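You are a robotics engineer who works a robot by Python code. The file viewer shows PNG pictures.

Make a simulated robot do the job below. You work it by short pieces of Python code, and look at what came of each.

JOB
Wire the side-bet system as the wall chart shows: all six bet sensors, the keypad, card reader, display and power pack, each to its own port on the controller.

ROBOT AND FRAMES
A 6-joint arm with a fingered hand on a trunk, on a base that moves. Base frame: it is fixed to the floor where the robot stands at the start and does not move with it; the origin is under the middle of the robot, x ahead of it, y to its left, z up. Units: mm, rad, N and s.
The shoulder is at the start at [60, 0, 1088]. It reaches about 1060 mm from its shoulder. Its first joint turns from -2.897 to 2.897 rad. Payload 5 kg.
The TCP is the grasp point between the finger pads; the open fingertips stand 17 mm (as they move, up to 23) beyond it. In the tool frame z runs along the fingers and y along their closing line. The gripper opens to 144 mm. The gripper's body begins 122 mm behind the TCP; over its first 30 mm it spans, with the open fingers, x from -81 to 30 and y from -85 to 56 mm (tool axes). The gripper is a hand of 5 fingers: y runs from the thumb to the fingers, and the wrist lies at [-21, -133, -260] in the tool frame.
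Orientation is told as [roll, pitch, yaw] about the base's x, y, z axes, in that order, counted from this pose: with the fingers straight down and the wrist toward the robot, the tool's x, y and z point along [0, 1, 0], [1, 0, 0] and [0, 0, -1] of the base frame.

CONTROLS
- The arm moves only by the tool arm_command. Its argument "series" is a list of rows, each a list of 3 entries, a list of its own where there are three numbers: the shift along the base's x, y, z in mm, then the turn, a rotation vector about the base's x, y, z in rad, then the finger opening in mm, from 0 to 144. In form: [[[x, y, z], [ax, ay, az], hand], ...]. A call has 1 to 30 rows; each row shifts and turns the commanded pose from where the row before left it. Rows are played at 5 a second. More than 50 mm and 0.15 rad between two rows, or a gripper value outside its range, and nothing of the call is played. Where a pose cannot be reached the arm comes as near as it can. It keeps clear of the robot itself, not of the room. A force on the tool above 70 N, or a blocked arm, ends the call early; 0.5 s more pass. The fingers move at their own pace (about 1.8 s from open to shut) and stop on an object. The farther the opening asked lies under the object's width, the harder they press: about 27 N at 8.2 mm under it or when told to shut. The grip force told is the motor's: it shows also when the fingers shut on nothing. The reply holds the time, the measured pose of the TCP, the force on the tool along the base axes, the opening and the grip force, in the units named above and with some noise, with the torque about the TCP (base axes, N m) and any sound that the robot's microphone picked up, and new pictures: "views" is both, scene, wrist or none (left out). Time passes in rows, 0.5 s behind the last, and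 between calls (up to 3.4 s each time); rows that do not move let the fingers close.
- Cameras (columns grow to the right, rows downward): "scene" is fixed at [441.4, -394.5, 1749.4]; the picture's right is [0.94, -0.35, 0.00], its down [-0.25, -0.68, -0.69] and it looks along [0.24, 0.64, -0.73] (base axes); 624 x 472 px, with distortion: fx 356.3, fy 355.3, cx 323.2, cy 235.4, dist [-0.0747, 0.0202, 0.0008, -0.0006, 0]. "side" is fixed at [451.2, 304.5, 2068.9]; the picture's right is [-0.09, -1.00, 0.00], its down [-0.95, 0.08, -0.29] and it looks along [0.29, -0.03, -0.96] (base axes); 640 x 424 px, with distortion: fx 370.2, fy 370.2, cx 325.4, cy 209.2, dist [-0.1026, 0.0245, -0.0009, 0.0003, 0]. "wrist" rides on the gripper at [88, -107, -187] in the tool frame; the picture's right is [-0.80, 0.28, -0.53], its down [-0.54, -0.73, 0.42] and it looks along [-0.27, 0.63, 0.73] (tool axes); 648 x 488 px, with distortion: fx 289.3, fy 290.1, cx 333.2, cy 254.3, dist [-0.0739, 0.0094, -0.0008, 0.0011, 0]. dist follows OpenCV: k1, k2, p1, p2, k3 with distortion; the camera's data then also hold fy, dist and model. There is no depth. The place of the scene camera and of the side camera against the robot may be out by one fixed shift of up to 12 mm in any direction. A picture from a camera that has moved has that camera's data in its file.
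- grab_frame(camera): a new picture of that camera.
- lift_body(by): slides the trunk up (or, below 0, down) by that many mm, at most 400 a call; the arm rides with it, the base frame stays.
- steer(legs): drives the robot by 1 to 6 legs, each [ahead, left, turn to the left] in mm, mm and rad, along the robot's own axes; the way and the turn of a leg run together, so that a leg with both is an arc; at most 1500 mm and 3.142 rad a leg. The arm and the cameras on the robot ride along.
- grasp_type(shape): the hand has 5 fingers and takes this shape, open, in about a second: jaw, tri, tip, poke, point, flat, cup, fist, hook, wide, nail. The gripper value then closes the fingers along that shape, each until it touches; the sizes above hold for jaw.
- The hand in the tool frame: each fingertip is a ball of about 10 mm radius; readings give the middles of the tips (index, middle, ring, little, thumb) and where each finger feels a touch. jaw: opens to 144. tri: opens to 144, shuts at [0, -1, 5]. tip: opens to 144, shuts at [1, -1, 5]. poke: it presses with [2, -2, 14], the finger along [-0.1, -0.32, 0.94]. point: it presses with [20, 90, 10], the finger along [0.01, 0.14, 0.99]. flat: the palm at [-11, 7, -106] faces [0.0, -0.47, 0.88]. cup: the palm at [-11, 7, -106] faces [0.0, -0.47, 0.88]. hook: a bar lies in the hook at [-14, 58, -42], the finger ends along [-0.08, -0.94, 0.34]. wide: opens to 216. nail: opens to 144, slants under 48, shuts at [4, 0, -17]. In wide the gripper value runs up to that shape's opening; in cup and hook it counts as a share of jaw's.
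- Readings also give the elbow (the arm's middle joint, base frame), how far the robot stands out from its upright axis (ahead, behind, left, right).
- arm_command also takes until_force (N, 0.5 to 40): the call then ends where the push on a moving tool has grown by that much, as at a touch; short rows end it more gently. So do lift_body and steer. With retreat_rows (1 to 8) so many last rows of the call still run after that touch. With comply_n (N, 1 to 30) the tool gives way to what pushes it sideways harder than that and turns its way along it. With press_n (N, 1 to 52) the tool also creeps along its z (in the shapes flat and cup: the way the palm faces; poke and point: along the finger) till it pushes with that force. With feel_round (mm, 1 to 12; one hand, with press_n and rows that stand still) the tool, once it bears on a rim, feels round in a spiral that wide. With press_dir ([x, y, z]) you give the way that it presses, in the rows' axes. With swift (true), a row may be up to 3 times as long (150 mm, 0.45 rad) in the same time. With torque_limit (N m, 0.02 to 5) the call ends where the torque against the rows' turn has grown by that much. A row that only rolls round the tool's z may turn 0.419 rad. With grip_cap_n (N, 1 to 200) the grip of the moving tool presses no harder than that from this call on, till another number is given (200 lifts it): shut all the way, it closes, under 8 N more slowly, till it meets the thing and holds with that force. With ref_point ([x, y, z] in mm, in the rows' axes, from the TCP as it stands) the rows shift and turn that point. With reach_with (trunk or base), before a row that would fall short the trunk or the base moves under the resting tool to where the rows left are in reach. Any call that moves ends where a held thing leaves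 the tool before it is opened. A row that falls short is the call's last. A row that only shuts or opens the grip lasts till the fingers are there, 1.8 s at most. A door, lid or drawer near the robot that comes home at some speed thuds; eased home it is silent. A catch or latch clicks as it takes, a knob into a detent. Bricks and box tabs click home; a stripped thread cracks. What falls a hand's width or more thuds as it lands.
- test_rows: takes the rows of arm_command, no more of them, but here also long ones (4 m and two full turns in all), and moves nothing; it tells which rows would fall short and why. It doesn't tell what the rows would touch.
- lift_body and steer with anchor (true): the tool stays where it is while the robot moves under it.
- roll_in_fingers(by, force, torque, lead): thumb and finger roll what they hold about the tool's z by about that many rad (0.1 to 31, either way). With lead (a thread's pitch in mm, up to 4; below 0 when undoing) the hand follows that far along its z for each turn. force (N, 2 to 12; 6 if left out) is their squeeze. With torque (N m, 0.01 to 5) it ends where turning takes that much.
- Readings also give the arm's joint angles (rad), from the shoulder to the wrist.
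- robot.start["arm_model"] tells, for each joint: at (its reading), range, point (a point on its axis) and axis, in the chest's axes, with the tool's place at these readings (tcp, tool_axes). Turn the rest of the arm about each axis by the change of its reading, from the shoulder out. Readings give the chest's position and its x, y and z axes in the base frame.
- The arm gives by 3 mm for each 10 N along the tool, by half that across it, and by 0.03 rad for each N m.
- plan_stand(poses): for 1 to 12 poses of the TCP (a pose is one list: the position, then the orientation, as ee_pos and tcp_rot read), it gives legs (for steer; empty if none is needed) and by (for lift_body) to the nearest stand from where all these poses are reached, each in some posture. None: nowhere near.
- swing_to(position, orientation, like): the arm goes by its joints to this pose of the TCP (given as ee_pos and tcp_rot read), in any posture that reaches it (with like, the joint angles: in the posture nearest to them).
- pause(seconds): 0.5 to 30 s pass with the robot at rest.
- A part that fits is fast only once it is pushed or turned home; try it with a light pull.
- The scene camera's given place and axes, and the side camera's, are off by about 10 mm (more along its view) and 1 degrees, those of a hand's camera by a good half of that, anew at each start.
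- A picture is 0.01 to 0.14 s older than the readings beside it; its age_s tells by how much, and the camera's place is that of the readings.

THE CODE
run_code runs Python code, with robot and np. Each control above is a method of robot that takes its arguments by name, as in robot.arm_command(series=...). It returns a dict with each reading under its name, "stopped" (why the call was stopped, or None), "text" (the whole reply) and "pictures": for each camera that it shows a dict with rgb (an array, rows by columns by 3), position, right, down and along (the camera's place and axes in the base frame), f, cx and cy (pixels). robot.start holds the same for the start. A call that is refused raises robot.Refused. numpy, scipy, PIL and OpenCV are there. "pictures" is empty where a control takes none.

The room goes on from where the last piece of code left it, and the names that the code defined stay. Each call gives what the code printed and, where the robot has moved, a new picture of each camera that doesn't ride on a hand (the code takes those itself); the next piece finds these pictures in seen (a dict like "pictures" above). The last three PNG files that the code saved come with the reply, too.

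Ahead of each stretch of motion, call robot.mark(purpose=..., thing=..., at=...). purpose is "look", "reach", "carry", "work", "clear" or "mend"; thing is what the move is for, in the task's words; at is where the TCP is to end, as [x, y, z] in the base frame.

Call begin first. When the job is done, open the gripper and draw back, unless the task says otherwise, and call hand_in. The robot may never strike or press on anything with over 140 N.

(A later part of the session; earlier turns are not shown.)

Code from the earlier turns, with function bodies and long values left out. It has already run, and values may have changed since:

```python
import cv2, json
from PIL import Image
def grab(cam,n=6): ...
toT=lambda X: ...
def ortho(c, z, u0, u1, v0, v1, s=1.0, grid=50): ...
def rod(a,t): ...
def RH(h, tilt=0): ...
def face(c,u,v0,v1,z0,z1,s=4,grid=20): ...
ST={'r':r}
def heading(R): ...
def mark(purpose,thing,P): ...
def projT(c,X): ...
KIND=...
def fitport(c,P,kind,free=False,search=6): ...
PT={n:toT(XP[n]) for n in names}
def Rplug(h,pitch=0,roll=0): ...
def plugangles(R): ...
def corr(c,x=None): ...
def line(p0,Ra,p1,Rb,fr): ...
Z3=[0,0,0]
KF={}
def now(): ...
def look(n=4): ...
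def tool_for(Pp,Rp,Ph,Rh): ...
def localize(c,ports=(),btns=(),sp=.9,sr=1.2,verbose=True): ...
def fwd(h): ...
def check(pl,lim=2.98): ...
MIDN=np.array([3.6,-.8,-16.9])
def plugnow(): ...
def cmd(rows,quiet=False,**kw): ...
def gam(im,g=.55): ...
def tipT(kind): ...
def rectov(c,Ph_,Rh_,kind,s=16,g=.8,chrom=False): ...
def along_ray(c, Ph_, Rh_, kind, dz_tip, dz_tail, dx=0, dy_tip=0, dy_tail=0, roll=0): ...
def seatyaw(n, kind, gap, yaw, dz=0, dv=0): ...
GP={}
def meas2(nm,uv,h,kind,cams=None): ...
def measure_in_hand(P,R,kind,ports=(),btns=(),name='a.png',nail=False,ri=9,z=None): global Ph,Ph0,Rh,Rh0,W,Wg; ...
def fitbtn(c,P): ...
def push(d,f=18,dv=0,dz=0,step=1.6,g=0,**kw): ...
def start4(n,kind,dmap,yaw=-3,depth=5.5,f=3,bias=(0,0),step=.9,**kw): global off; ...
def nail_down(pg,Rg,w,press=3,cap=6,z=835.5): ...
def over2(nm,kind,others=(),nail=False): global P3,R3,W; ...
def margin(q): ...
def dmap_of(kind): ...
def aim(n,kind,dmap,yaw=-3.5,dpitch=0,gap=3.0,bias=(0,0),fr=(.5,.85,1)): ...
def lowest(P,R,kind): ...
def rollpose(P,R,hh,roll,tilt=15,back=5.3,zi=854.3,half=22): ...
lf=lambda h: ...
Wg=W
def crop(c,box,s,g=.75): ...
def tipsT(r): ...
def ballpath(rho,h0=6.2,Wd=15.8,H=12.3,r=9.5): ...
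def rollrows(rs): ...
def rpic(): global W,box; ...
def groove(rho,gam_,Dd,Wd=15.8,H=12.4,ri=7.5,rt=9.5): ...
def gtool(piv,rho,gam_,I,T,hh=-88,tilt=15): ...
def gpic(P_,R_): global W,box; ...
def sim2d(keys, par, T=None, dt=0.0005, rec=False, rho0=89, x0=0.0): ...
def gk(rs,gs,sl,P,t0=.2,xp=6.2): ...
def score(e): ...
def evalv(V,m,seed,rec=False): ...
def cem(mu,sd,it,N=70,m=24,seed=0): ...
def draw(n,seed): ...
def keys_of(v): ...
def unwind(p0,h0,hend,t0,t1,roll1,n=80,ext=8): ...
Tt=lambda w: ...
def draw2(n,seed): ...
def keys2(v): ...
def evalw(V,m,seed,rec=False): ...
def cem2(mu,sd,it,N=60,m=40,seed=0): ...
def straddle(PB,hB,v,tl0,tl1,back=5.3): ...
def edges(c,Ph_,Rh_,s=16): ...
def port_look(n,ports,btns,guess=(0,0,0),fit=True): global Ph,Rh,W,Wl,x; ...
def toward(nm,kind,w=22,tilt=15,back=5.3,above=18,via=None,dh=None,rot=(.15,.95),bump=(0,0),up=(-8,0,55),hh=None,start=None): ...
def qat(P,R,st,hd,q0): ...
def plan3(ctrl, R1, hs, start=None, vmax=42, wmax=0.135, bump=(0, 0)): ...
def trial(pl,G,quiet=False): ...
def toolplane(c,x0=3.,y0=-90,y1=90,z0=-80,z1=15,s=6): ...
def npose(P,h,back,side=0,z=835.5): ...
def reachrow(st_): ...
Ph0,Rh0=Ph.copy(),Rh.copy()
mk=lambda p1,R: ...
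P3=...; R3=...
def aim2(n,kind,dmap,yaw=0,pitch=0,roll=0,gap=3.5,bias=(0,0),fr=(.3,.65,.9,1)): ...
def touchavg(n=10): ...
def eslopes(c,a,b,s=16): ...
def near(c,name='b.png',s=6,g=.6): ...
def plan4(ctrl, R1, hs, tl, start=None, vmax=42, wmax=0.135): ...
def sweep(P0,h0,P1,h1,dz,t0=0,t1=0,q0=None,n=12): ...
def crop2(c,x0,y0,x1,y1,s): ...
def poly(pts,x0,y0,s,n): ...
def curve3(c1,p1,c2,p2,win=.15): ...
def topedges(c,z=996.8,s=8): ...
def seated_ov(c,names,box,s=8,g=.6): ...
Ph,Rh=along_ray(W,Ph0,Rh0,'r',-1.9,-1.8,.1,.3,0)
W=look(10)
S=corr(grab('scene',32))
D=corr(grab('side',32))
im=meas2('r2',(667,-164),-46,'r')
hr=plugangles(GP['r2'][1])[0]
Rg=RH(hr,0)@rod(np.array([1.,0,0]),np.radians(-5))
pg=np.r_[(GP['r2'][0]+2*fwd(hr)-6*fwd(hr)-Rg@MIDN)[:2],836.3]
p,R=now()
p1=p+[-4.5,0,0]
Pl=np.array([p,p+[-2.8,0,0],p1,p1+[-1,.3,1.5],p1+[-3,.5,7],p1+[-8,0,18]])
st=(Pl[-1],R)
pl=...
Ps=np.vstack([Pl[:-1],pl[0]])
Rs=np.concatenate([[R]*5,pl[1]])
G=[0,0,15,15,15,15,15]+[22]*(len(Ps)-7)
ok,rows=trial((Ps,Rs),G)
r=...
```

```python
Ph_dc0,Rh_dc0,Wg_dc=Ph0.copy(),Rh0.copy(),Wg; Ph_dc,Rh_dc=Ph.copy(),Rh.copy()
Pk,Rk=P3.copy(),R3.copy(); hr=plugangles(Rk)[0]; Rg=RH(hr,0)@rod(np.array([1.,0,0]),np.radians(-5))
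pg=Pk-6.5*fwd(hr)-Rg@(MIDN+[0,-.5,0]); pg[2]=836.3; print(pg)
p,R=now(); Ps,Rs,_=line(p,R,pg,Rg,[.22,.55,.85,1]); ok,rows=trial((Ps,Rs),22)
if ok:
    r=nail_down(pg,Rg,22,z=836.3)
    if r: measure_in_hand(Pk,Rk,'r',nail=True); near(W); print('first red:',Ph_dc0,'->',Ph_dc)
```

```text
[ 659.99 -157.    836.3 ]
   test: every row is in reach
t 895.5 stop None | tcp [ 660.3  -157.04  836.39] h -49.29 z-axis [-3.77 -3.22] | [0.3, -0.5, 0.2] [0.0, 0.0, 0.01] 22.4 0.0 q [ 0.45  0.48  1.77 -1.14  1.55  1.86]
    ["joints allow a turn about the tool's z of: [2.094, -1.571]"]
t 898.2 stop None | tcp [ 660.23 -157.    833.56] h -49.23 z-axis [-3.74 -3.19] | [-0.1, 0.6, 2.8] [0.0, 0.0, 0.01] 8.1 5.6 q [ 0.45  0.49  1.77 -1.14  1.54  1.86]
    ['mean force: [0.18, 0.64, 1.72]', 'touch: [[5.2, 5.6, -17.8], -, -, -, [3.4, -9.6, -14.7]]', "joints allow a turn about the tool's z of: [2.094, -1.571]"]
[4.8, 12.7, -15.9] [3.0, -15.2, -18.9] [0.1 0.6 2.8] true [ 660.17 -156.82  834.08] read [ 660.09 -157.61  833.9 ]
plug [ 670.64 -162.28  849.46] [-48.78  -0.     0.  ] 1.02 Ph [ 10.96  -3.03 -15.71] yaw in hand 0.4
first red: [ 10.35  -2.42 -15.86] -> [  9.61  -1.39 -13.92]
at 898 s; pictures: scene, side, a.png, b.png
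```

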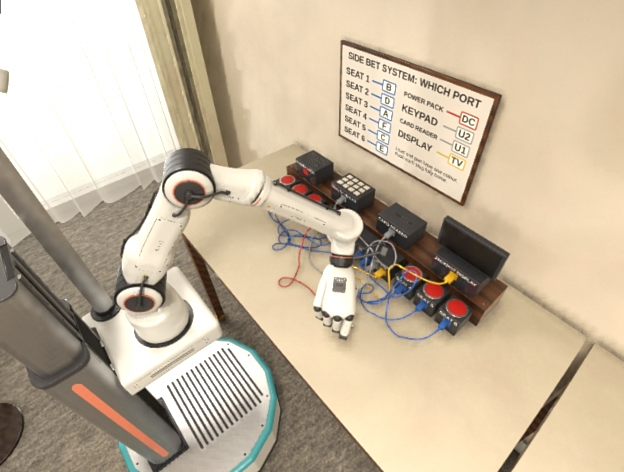

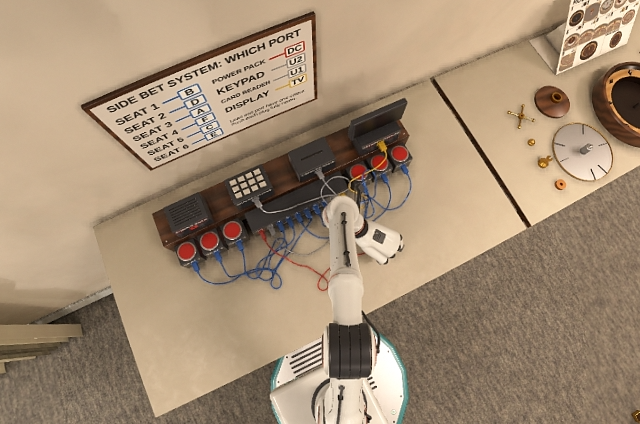

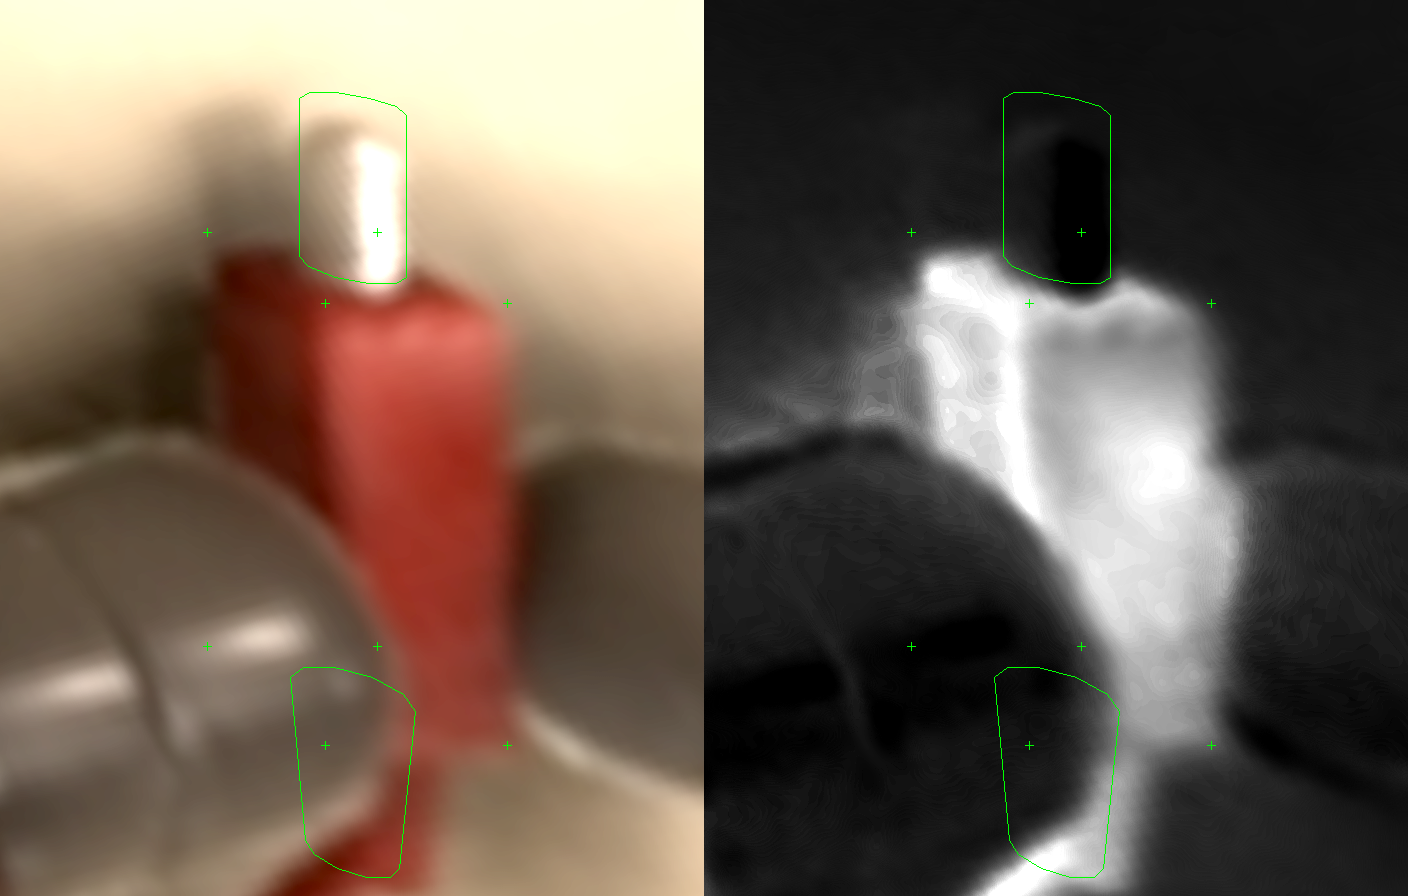

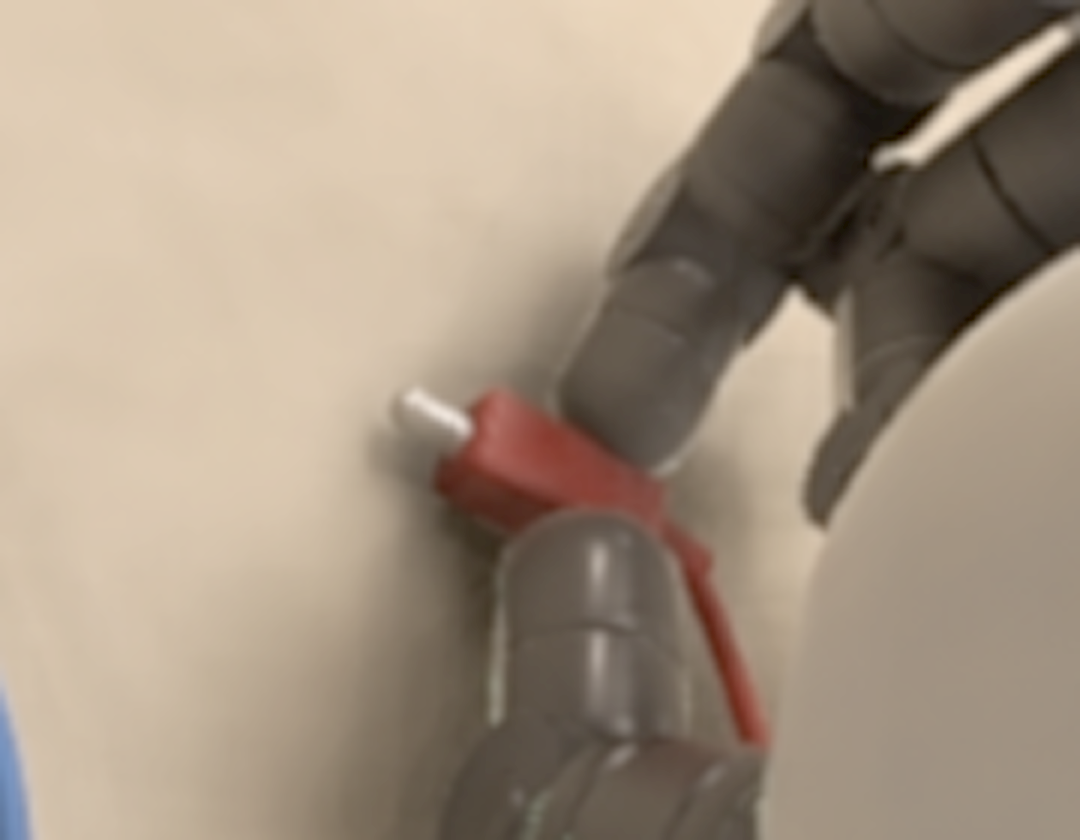

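```python
p,R=now(); pe,Re=tool_for(seatyaw('PP','r',10,-1,2.5,0),Rplug(-1,0,0),Ph,Rh); print(pe,heading(Re))
pm=pe+[-135,-12,8]
Pl=np.array([p,p+[0,0,3],p+[0,0,9],p+[0,1,18]]); st=(Pl[-1],R)
pl=plan3([st[0]+[0,20,60],[670,150,960],pm+[-60,-25,0],pm],Re,[(0,heading(R)),(.1,heading(R)+4),(.75,-5),(1,heading(Re))],start=st,vmax=38)
check(pl); Ps=np.vstack([Pl[:-1],pl[0]]); Rs=np.concatenate([[R]*3,pl[1]])
print([(P_+R_@Ph).round(0).astype(int).tolist() for P_,R_ in zip(Ps,Rs)])
Pf=np.vstack([Ps]+[pm+(pe+[20,0,0]-pm)*f for f in (.25,.5,.75,1)]); Rf=np.concatenate([Rs,[Re]*4]); check((Pf,Rf)); ok2,_=trial((Pf,Rf),0)
ok,rows=trial((Ps,Rs),0); print(len(rows))
if ok and ok2:
    mark('carry','power pack lead to the power pack',pe)
    r=cmd(rows,grip_cap_n=10)
    W=look(32); Wpp=W; Image.fromarray(cv2.resize(gam(W['rgb'],.8),None,fx=2,fy=2,interpolation=cv2.INTER_CUBIC)).save('c.png')
    print((tipT('r')-PT['PP']).round(2),plugangles(plugnow()[1]).round(1),r['fingertips'][0],r['fingertips'][4])
    Image.fromarray(np.hstack([rectov(W,Ph,Rh,'r'),rectov(W,Ph,Rh,'r',chrom=True)])).save('a.png')
```

```text
[907.36 364.68 950.32] -1.3896246395736478
rows 17 maxerr 0.0 max dq 0.10 qmax [ 0.45  0.49  2.04 -1.14  2.    1.86] qmin [-0.58  0.09  1.55 -1.25  1.54  1.61] end [-0.58  0.41  1.55 -1.25  2.    1.61]
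[[671, -162, 849], [671, -162, 852], [671, -162, 858], [671, -161, 867], [671, -153, 879], [672, -129, 895], [674, -95, 910], [677, -60, 921], [680, -24, 930], [683, 12, 938], [687, 48, 945], [691, 84, 951], [696, 120, 956], [702, 156, 961], [709, 192, 965], [717, 228, 968], [726, 263, 971], [738, 297, 972], [755, 330, 973], [773, 350, 974], [783, 357, 974]]
rows 24 maxerr 0.0 max dq 0.25 qmax [ 0.45  0.89  2.04 -1.14  2.25  1.86] qmin [-0.58  0.09  0.81 -1.45  1.54  1.23] end [-0.47  0.89  0.81 -1.45  2.25  1.23]
   test: every row is in reach
   test: every row is in reach
20
t 903.2 stop None | tcp [772.53 352.76 957.2 ] h -1.40 z-axis [-0.17 -4.9 ] | [0.6, 0.4, -0.5] [0.0, 0.01, 0.0] 6.7 10.1 q [-0.58  0.41  1.56 -1.24  2.    1.61]
    ['touch: [[4.1, 5.5, -16.0], -, -, -, [3.8, -7.5, -16.5]]', "joints allow a turn about the tool's z of: [1.92, -1.745]"]
[-144.63  -11.82    8.89] [-1.  -0.  -0.1] [4.8, 12.7, -15.9] [3.7, -15.5, -17.5]
at 903 s; pictures: scene, side, c.png, a.png
```

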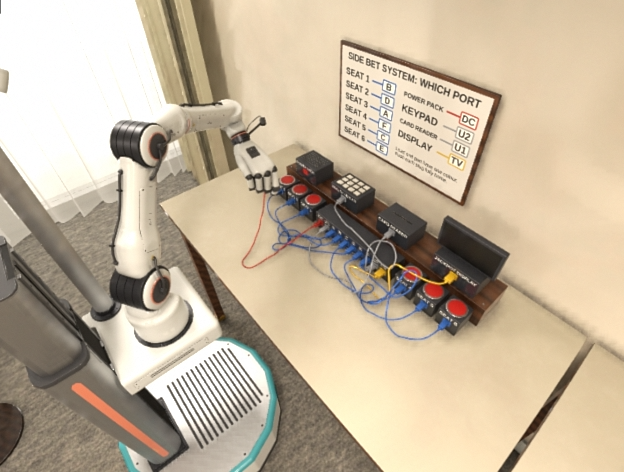

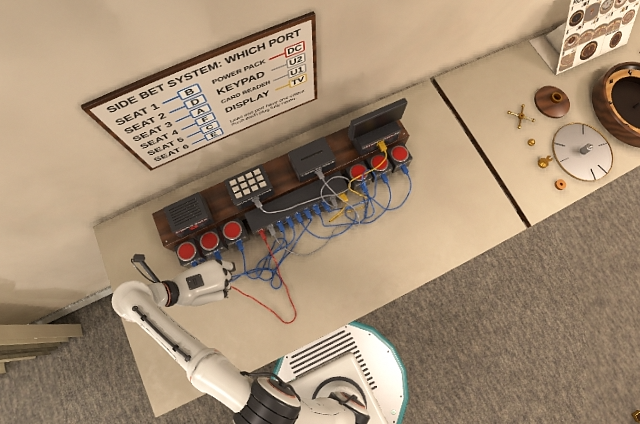

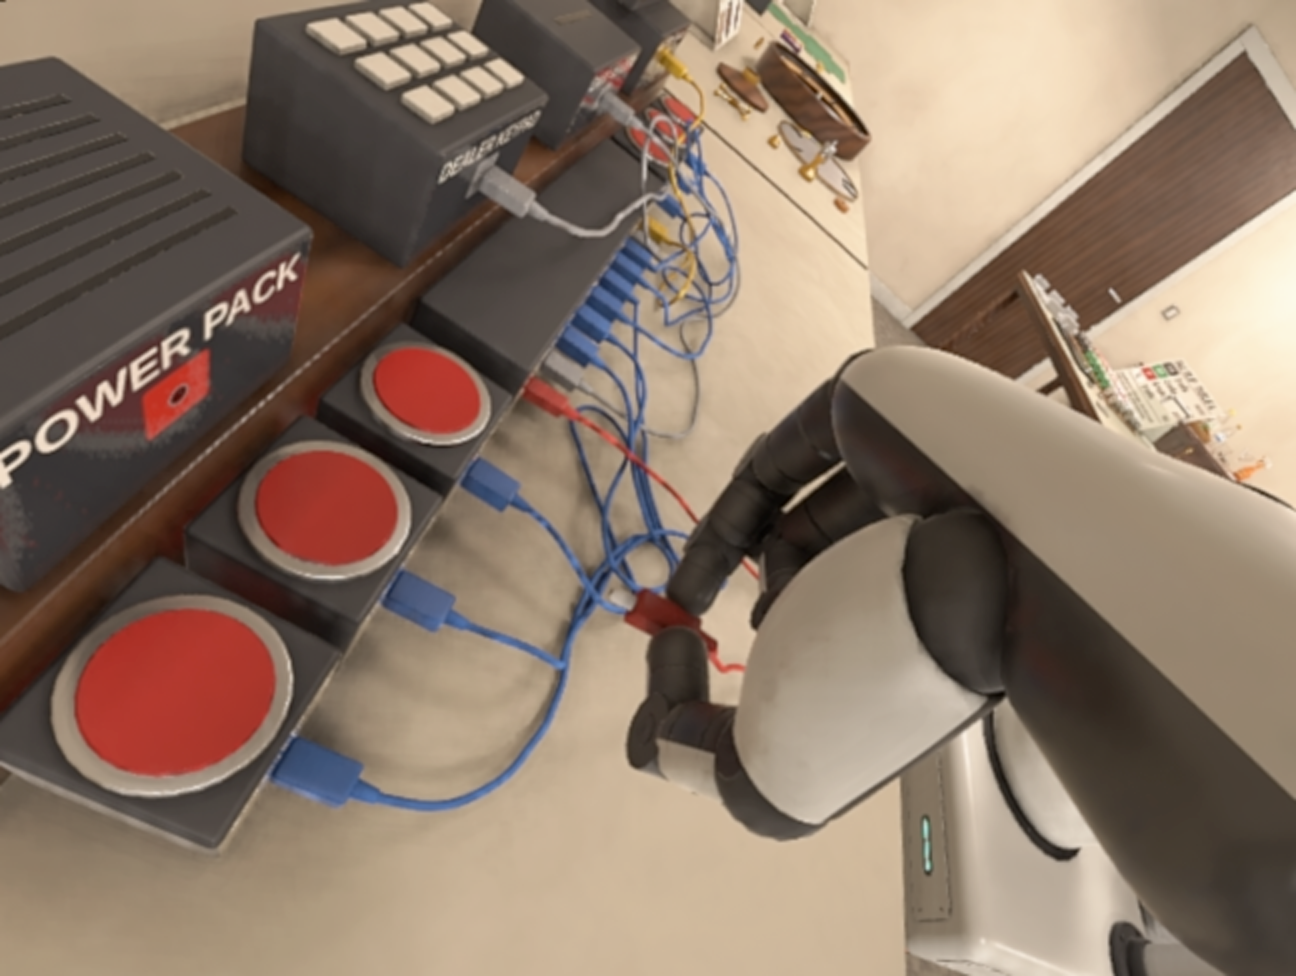

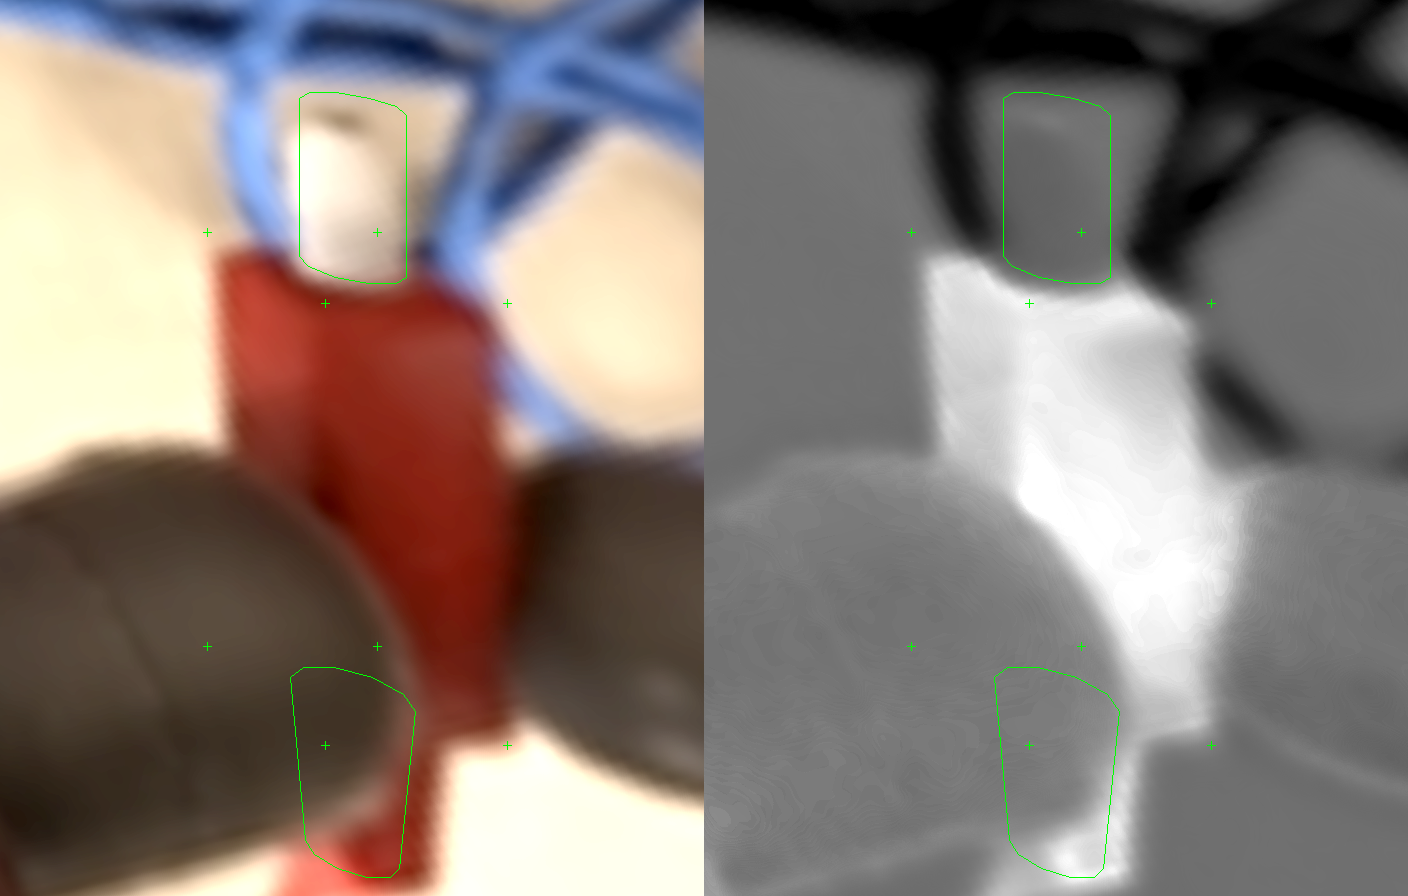

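```python
Wl,x=localize(W,[],['bt1','bt2','bt3'],sp=1.2)
for n in ('bt1','bt2','bt3'): fb=fitbtn(Wl,PT[n]); print(n,(fb[0]-PT[n]).round(2),np.round(fb[2:],2))
P,uv,xx,q=fitport(Wl,PT['PP'],KIND['PP'],search=4); print('port',(P-PT['PP']).round(2),q, uv-projT(Wl,PT['PP']))
P,uv,xx,q=fitport(W,PT['PP'],KIND['PP'],search=4); print('port, kinematic',(P-PT['PP']).round(2),q)
Wl2_,x2=localize(W,['PP'],['bt1','bt2','bt3'],sp=1.2)
im=gam(face(Wl,951.8,295,440,920,1005,7,10),.6); cv2.drawMarker(im,(int((440-368.4)*7),int((1005-963.2)*7)),(0,255,0),0,15,1)
im2=gam(ortho(Wl,996,935,1020,295,440,7,10),.6)
Image.fromarray(np.vstack([im2,im])).save('a.png'); print(toT(ST['r']['ee_pos']),KF['true'][0],KF['p'])
```

```text
loc [-0.89 -1.4   0.38  0.19 -0.02 -1.11] {'bt1': [-0.1, -0.0], 'bt2': [0.1, -0.1], 'bt3': [0.1, 0.3]}
bt1 [-0.07 -0.01  0.  ] [25.32  0.09]
bt2 [0.02 0.15 0.  ] [25.14  0.15]
bt3 [ 0.21 -0.23  0.  ] [25.11  0.26]
port [ 0.    0.14 -0.2 ] 0.13695314241994128 [-0.17  0.35]
port, kinematic [0.   2.75 1.12] 0.14206115616532666
loc [-0.91 -1.38  0.51  0.42 -0.13 -1.17] {'PP': [0.1, -0.2], 'bt1': [-0.1, -0.0], 'bt2': [0.1, -0.1], 'bt3': [0.0, 0.3]}
[773.14 352.48 956.1 ] [772.72 352.85 956.73] [772.53 352.76 957.2 ]
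at 903 s; pictures: a.png
```

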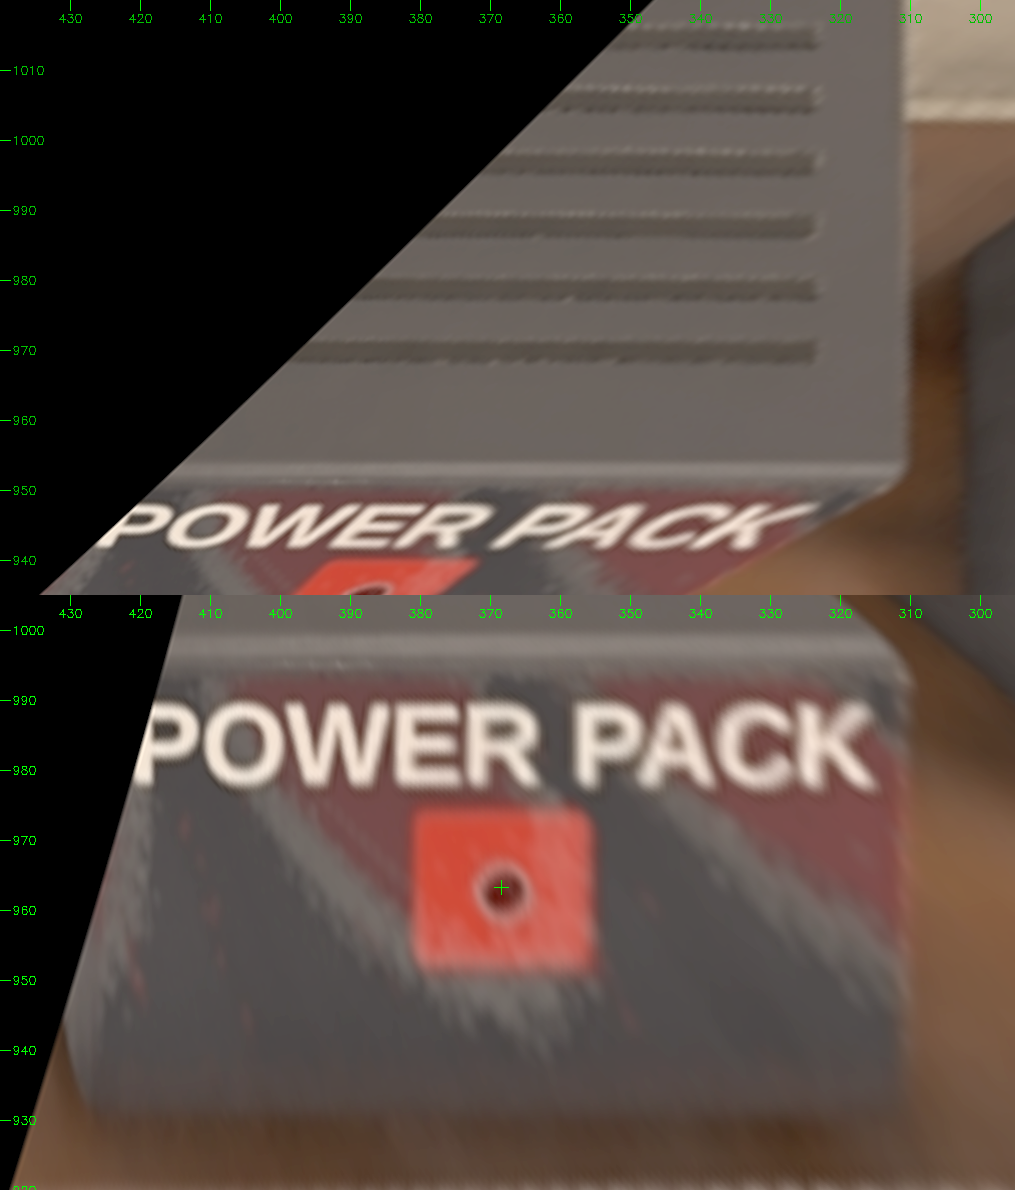

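```python
Ph,Rh=along_ray(W,Ph0,Rh0,'r',-1.9,-1.7,-.1,.6,-.6); dm=dmap_of('r'); print(dm,Ph)
pe,Re=tool_for(seatyaw('PP','r',10,-1,.3,0)-np.array([-.9,-1.3,0]),Rplug(-1,0,0),Ph,Rh); print(pe,heading(Re))
p,R=now(); f=np.array([.06,.22,.45,.68,.86,.96,1]); Ps,Rs,_=line(p,R,pe,Re,list(f)); f2=np.minimum(1,f*1.15); Ps[1:,1:]=p[1:]+(pe-p)[1:]*f2[:,None]
ok,rows=trial((Ps,Rs),0)
if ok:
    r=cmd(rows)
    W=look(32); Image.fromarray(cv2.resize(gam(W['rgb'],.8),None,fx=2,fy=2,interpolation=cv2.INTER_CUBIC)).save('c.png')
    for n in ('bt1','bt2','bt3'):
        try: fb=fitbtn(W,PT[n]); print(n,(fb[0]-PT[n]).round(2),np.round(fb[2:],2))
        except Exception as e: print(n,'not seen')
    print((tipT('r')-PT['PP']).round(2),plugangles(plugnow()[1]).round(1),r['fingertips'][0],r['fingertips'][4],toT(r['ee_pos']),KF['true'][0])
    Image.fromarray(np.hstack([rectov(W,Ph,Rh,'r'),rectov(W,Ph,Rh,'r',chrom=True)])).save('a.png')
    Image.fromarray(gam(ortho(W,996,935,1050,295,440,7,10),.6)).save('b.png')
```

```text
[-0.88 -1.44  0.38] [ 10.05  -1.83 -13.81]
[909.2  367.58 949.85] -2.88507181113227
   test: every row is in reach
t 905.0 stop None | tcp [909.01 367.51 950.34] h -2.87 z-axis [-0.   -4.84] | [0.1, 0.0, -0.2] [0.0, -0.02, 0.01] 6.7 9.4 q [-0.49  0.82  0.92 -1.42  2.22  1.31]
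    ['touch: [[3.8, 5.1, -16.5], -, -, -, [3.4, -8.0, -16.3]]', "joints allow a turn about the tool's z of: [0.349, -3.84]"]
bt1 [0.54 2.1  0.  ] [24.92  0.13]
bt2 [-8.4   2.91  0.  ] [26.45  9.  ]
bt3 [0.65 1.24 0.  ] [24.55  9.  ]
[-9.48  1.15  1.16] [-1.  0.  0.] [4.8, 12.7, -15.9] [3.7, -15.5, -17.5] [909.29 366.7  950.8 ] [908.82 367.43 950.71]
at 905 s; pictures: scene, side, c.png, a.png, b.png
```

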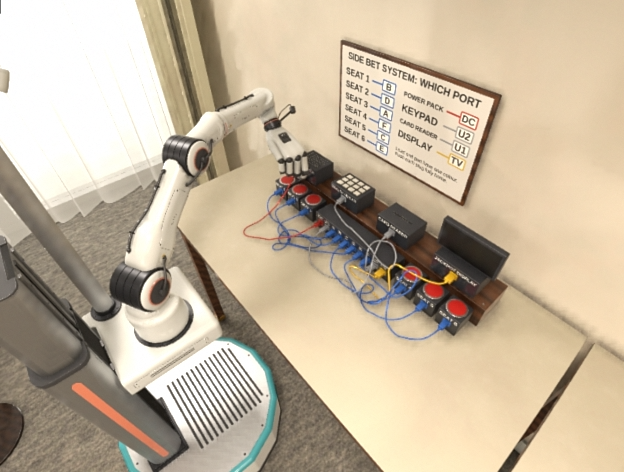

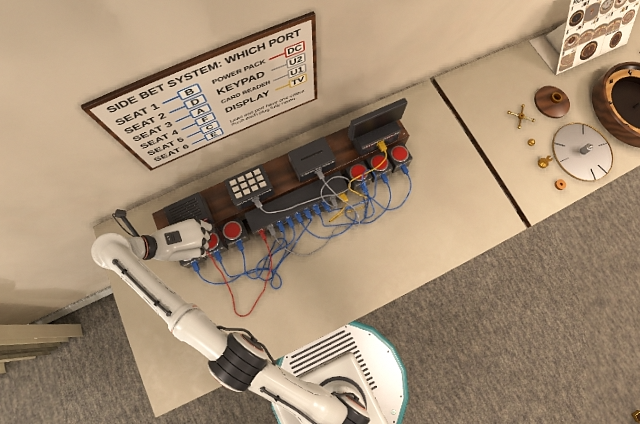

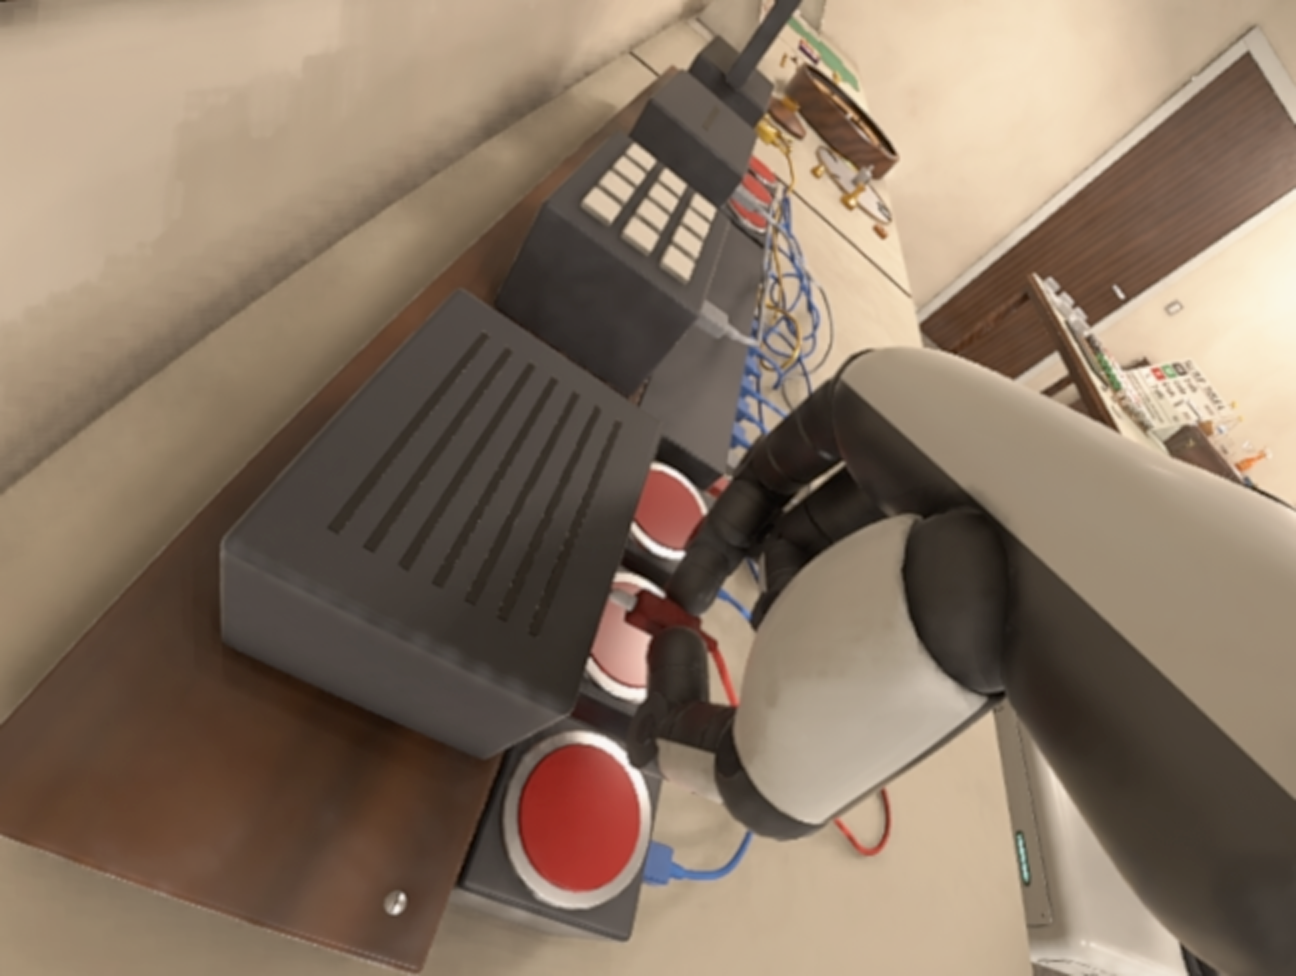

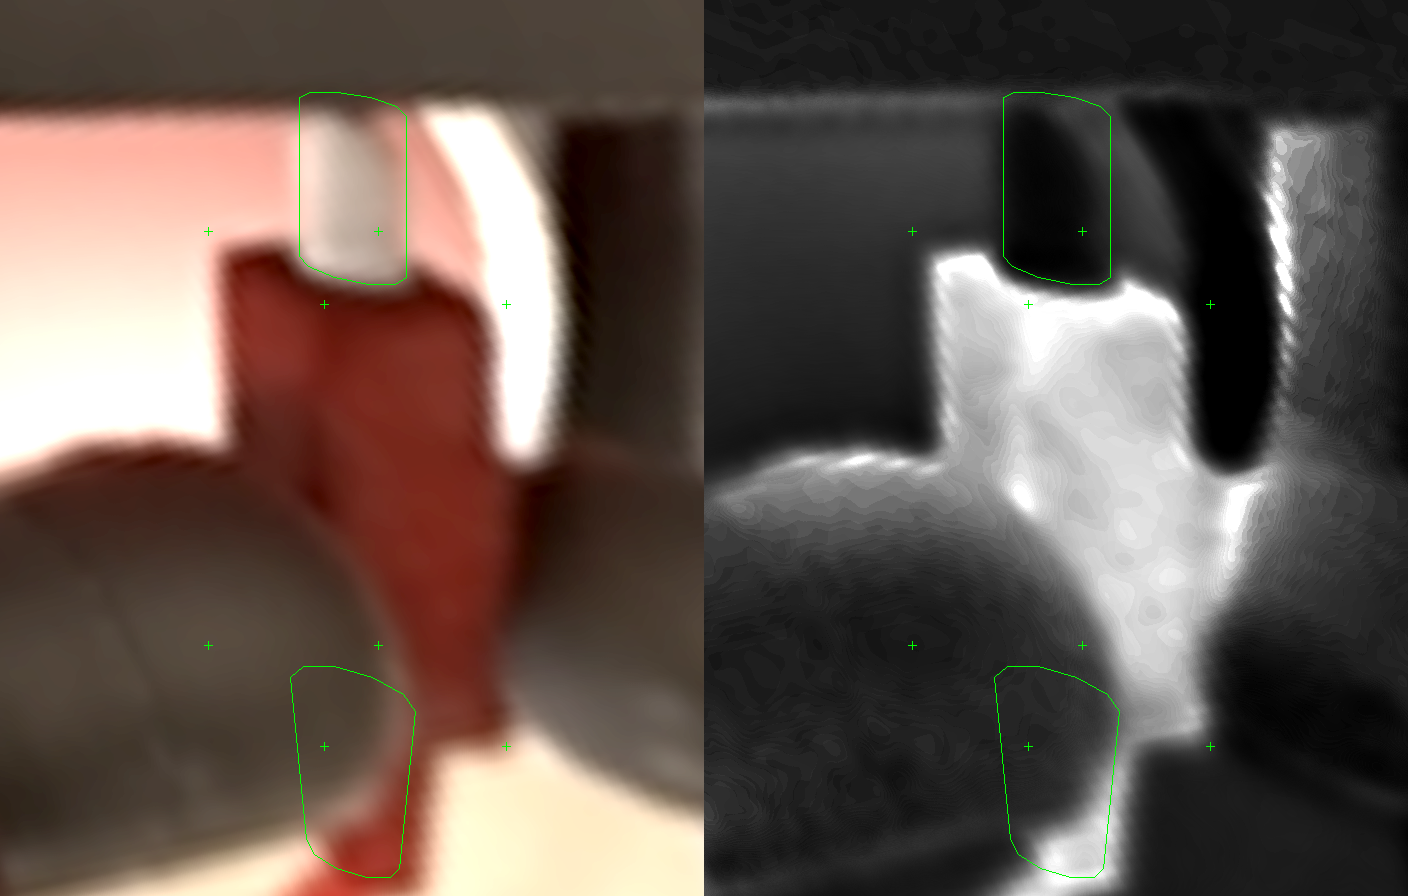

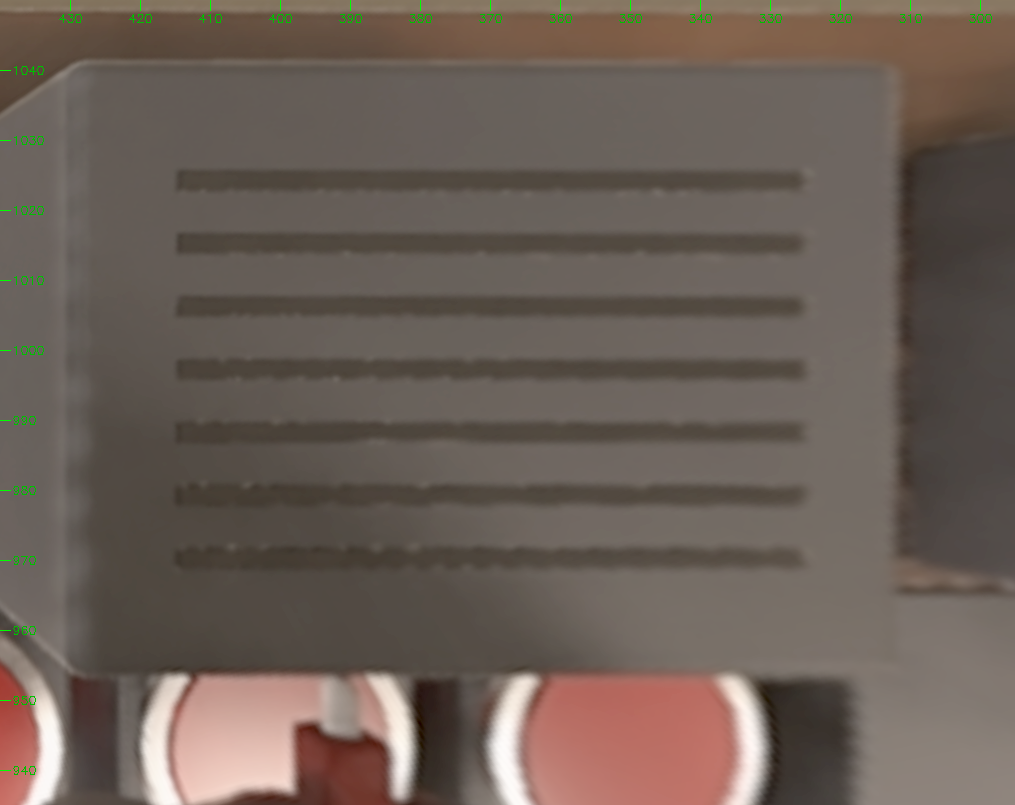

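```python
dm=np.array([-.6,-1.45,-.15])
mark('work','red plug into the power pack',now()[0]+[23,0,0])
r=start4('PP','r',dm,yaw=-1,depth=7.5,f=4.5,grip_cap_n=10)
W=look(16); near(W); Wl,x=localize(W,[],['bt1'],sp=1.2); Image.fromarray(np.hstack([rectov(W,Ph,Rh,'r'),rectov(W,Ph,Rh,'r',chrom=True)])).save('a.png')
print('tip-port',(tipT('r')+dmap_of('r')-PT['PP']).round(1),toT(r['torque']).round(2))
```

```text
tip-port [-10.1  -0.3   1. ] yaw -1.0 first step [ 7.08  0.32 -1.01]
t 908.0 stop stopped in row 13: the force on the tool changed by as much as was asked; the commanded pose now lies on the row's line, as far along as the tool got | tcp [923.37 367.57 948.97] h -2.87 z-axis [ 0.04 -4.84] | [-0.5, -1.0, 0.7] [-0.04, -0.01, 0.03] 6.7 9.6 q [-0.48  0.88  0.83 -1.44  2.25  1.26]
    ['touch: [[4.0, 5.3, -15.9], -, -, -, [3.5, -7.0, -15.2]]', "joints allow a turn about the tool's z of: [0.175, -3.665]", "stopped in row 13: the force on the tool changed by as much as was asked; the commanded pose now lies on the row's line, as far along as the tool got"]
   rows 14 force [-0.8 -0.8  0.7] tip-port [ 4.4 -0.3 -0.9] [4.8, 12.7, -15.9] [3.7, -15.5, -17.5]
loc [-0.69 -2.06  0.64  0.    0.03  0.05] {'bt1': [0.0, -0.0]}
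tip-port [ 4.3 -0.9 -0.2] [-0.04  0.01  0.03]
at 908 s; pictures: scene, side, b.png, a.png
```

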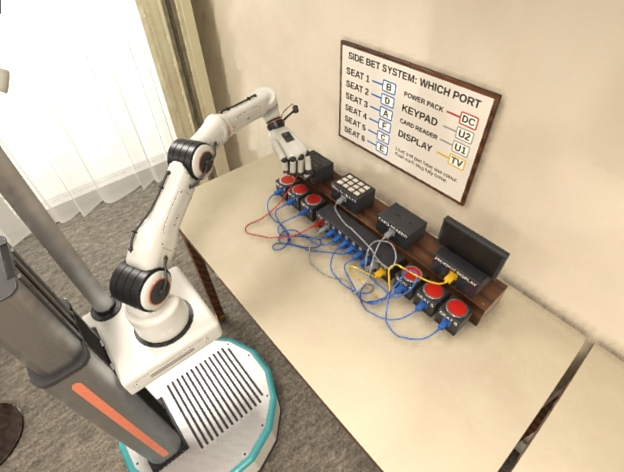

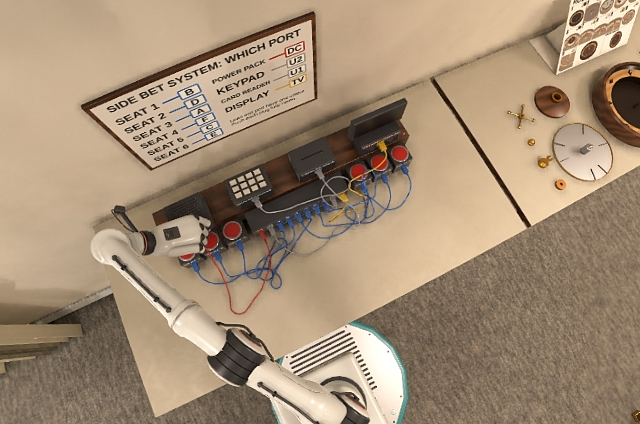

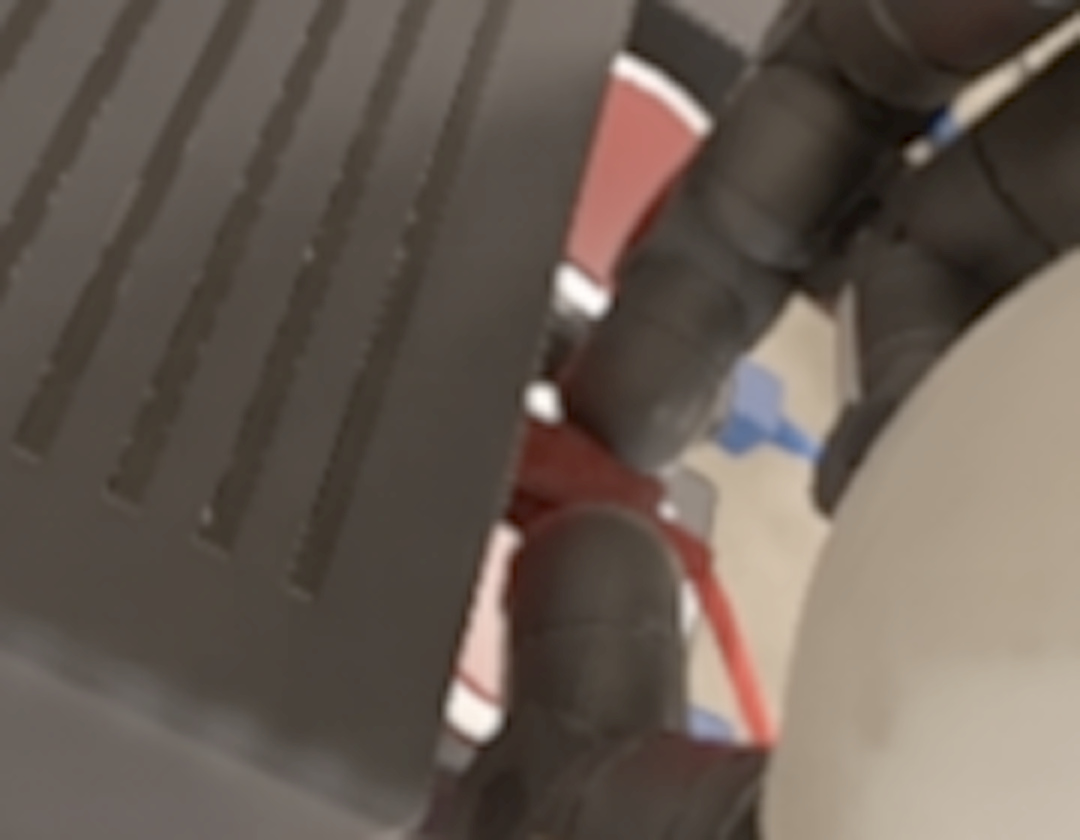

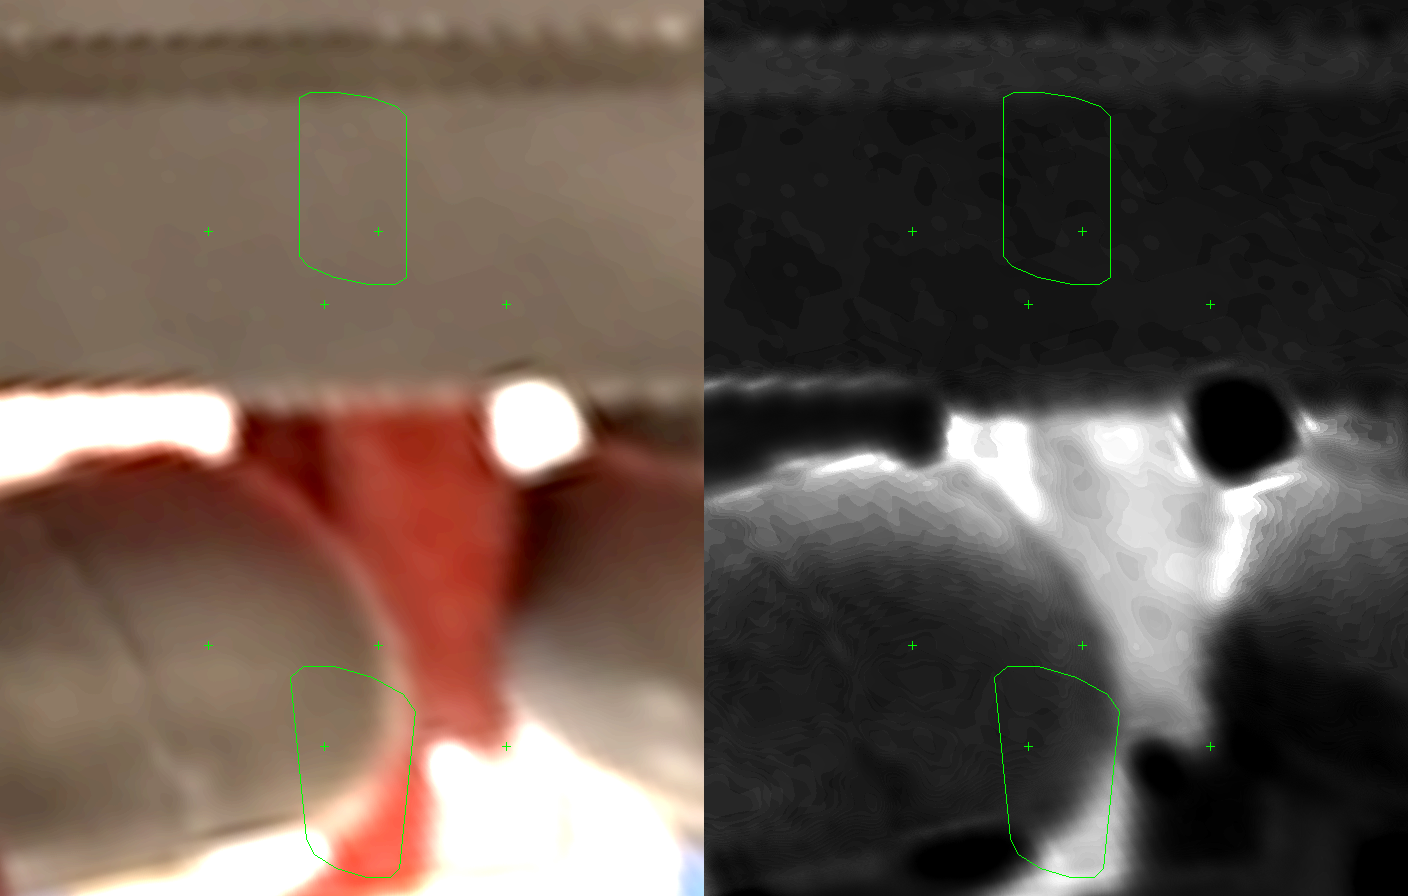

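```python
r=push(11,f=16,dv=.3,dz=0,step=1.4,grip_cap_n=19)
W=look(10); Wl,x=localize(W,[],['bt1'],sp=1.2); print('tip-port',(tipT('r')+dmap_of('r')-PT['PP']).round(1),toT(r['torque']).round(2)); near(W)
```

```text
t 909.9 stop None | tcp [933.92 367.99 948.93] h -2.88 z-axis [ 0.04 -4.83] | [-11.6, -7.6, -0.7] [0.1, -0.18, -0.07] 5.7 19.2 q [-0.47  0.92  0.76 -1.47  2.29  1.22]
    ['touch: [[5.0, 5.6, -15.2], -, -, -, [-0.3, -5.8, -14.5]]', "joints allow a turn about the tool's z of: [0.0, -3.491]", 'heard: snap']
   force [-13.6  -2.9  -0.7] [5.9, 13.3, -14.8] [2.0, -14.7, -18.9] SNAP
loc [-0.3  -0.42  0.27  0.    0.02  0.03] {'bt1': [1.1, -0.6]}
tip-port [12.8  1.1 -0.6] [ 0.03 -0.2  -0.07]
at 910 s; pictures: scene, side, b.png
```

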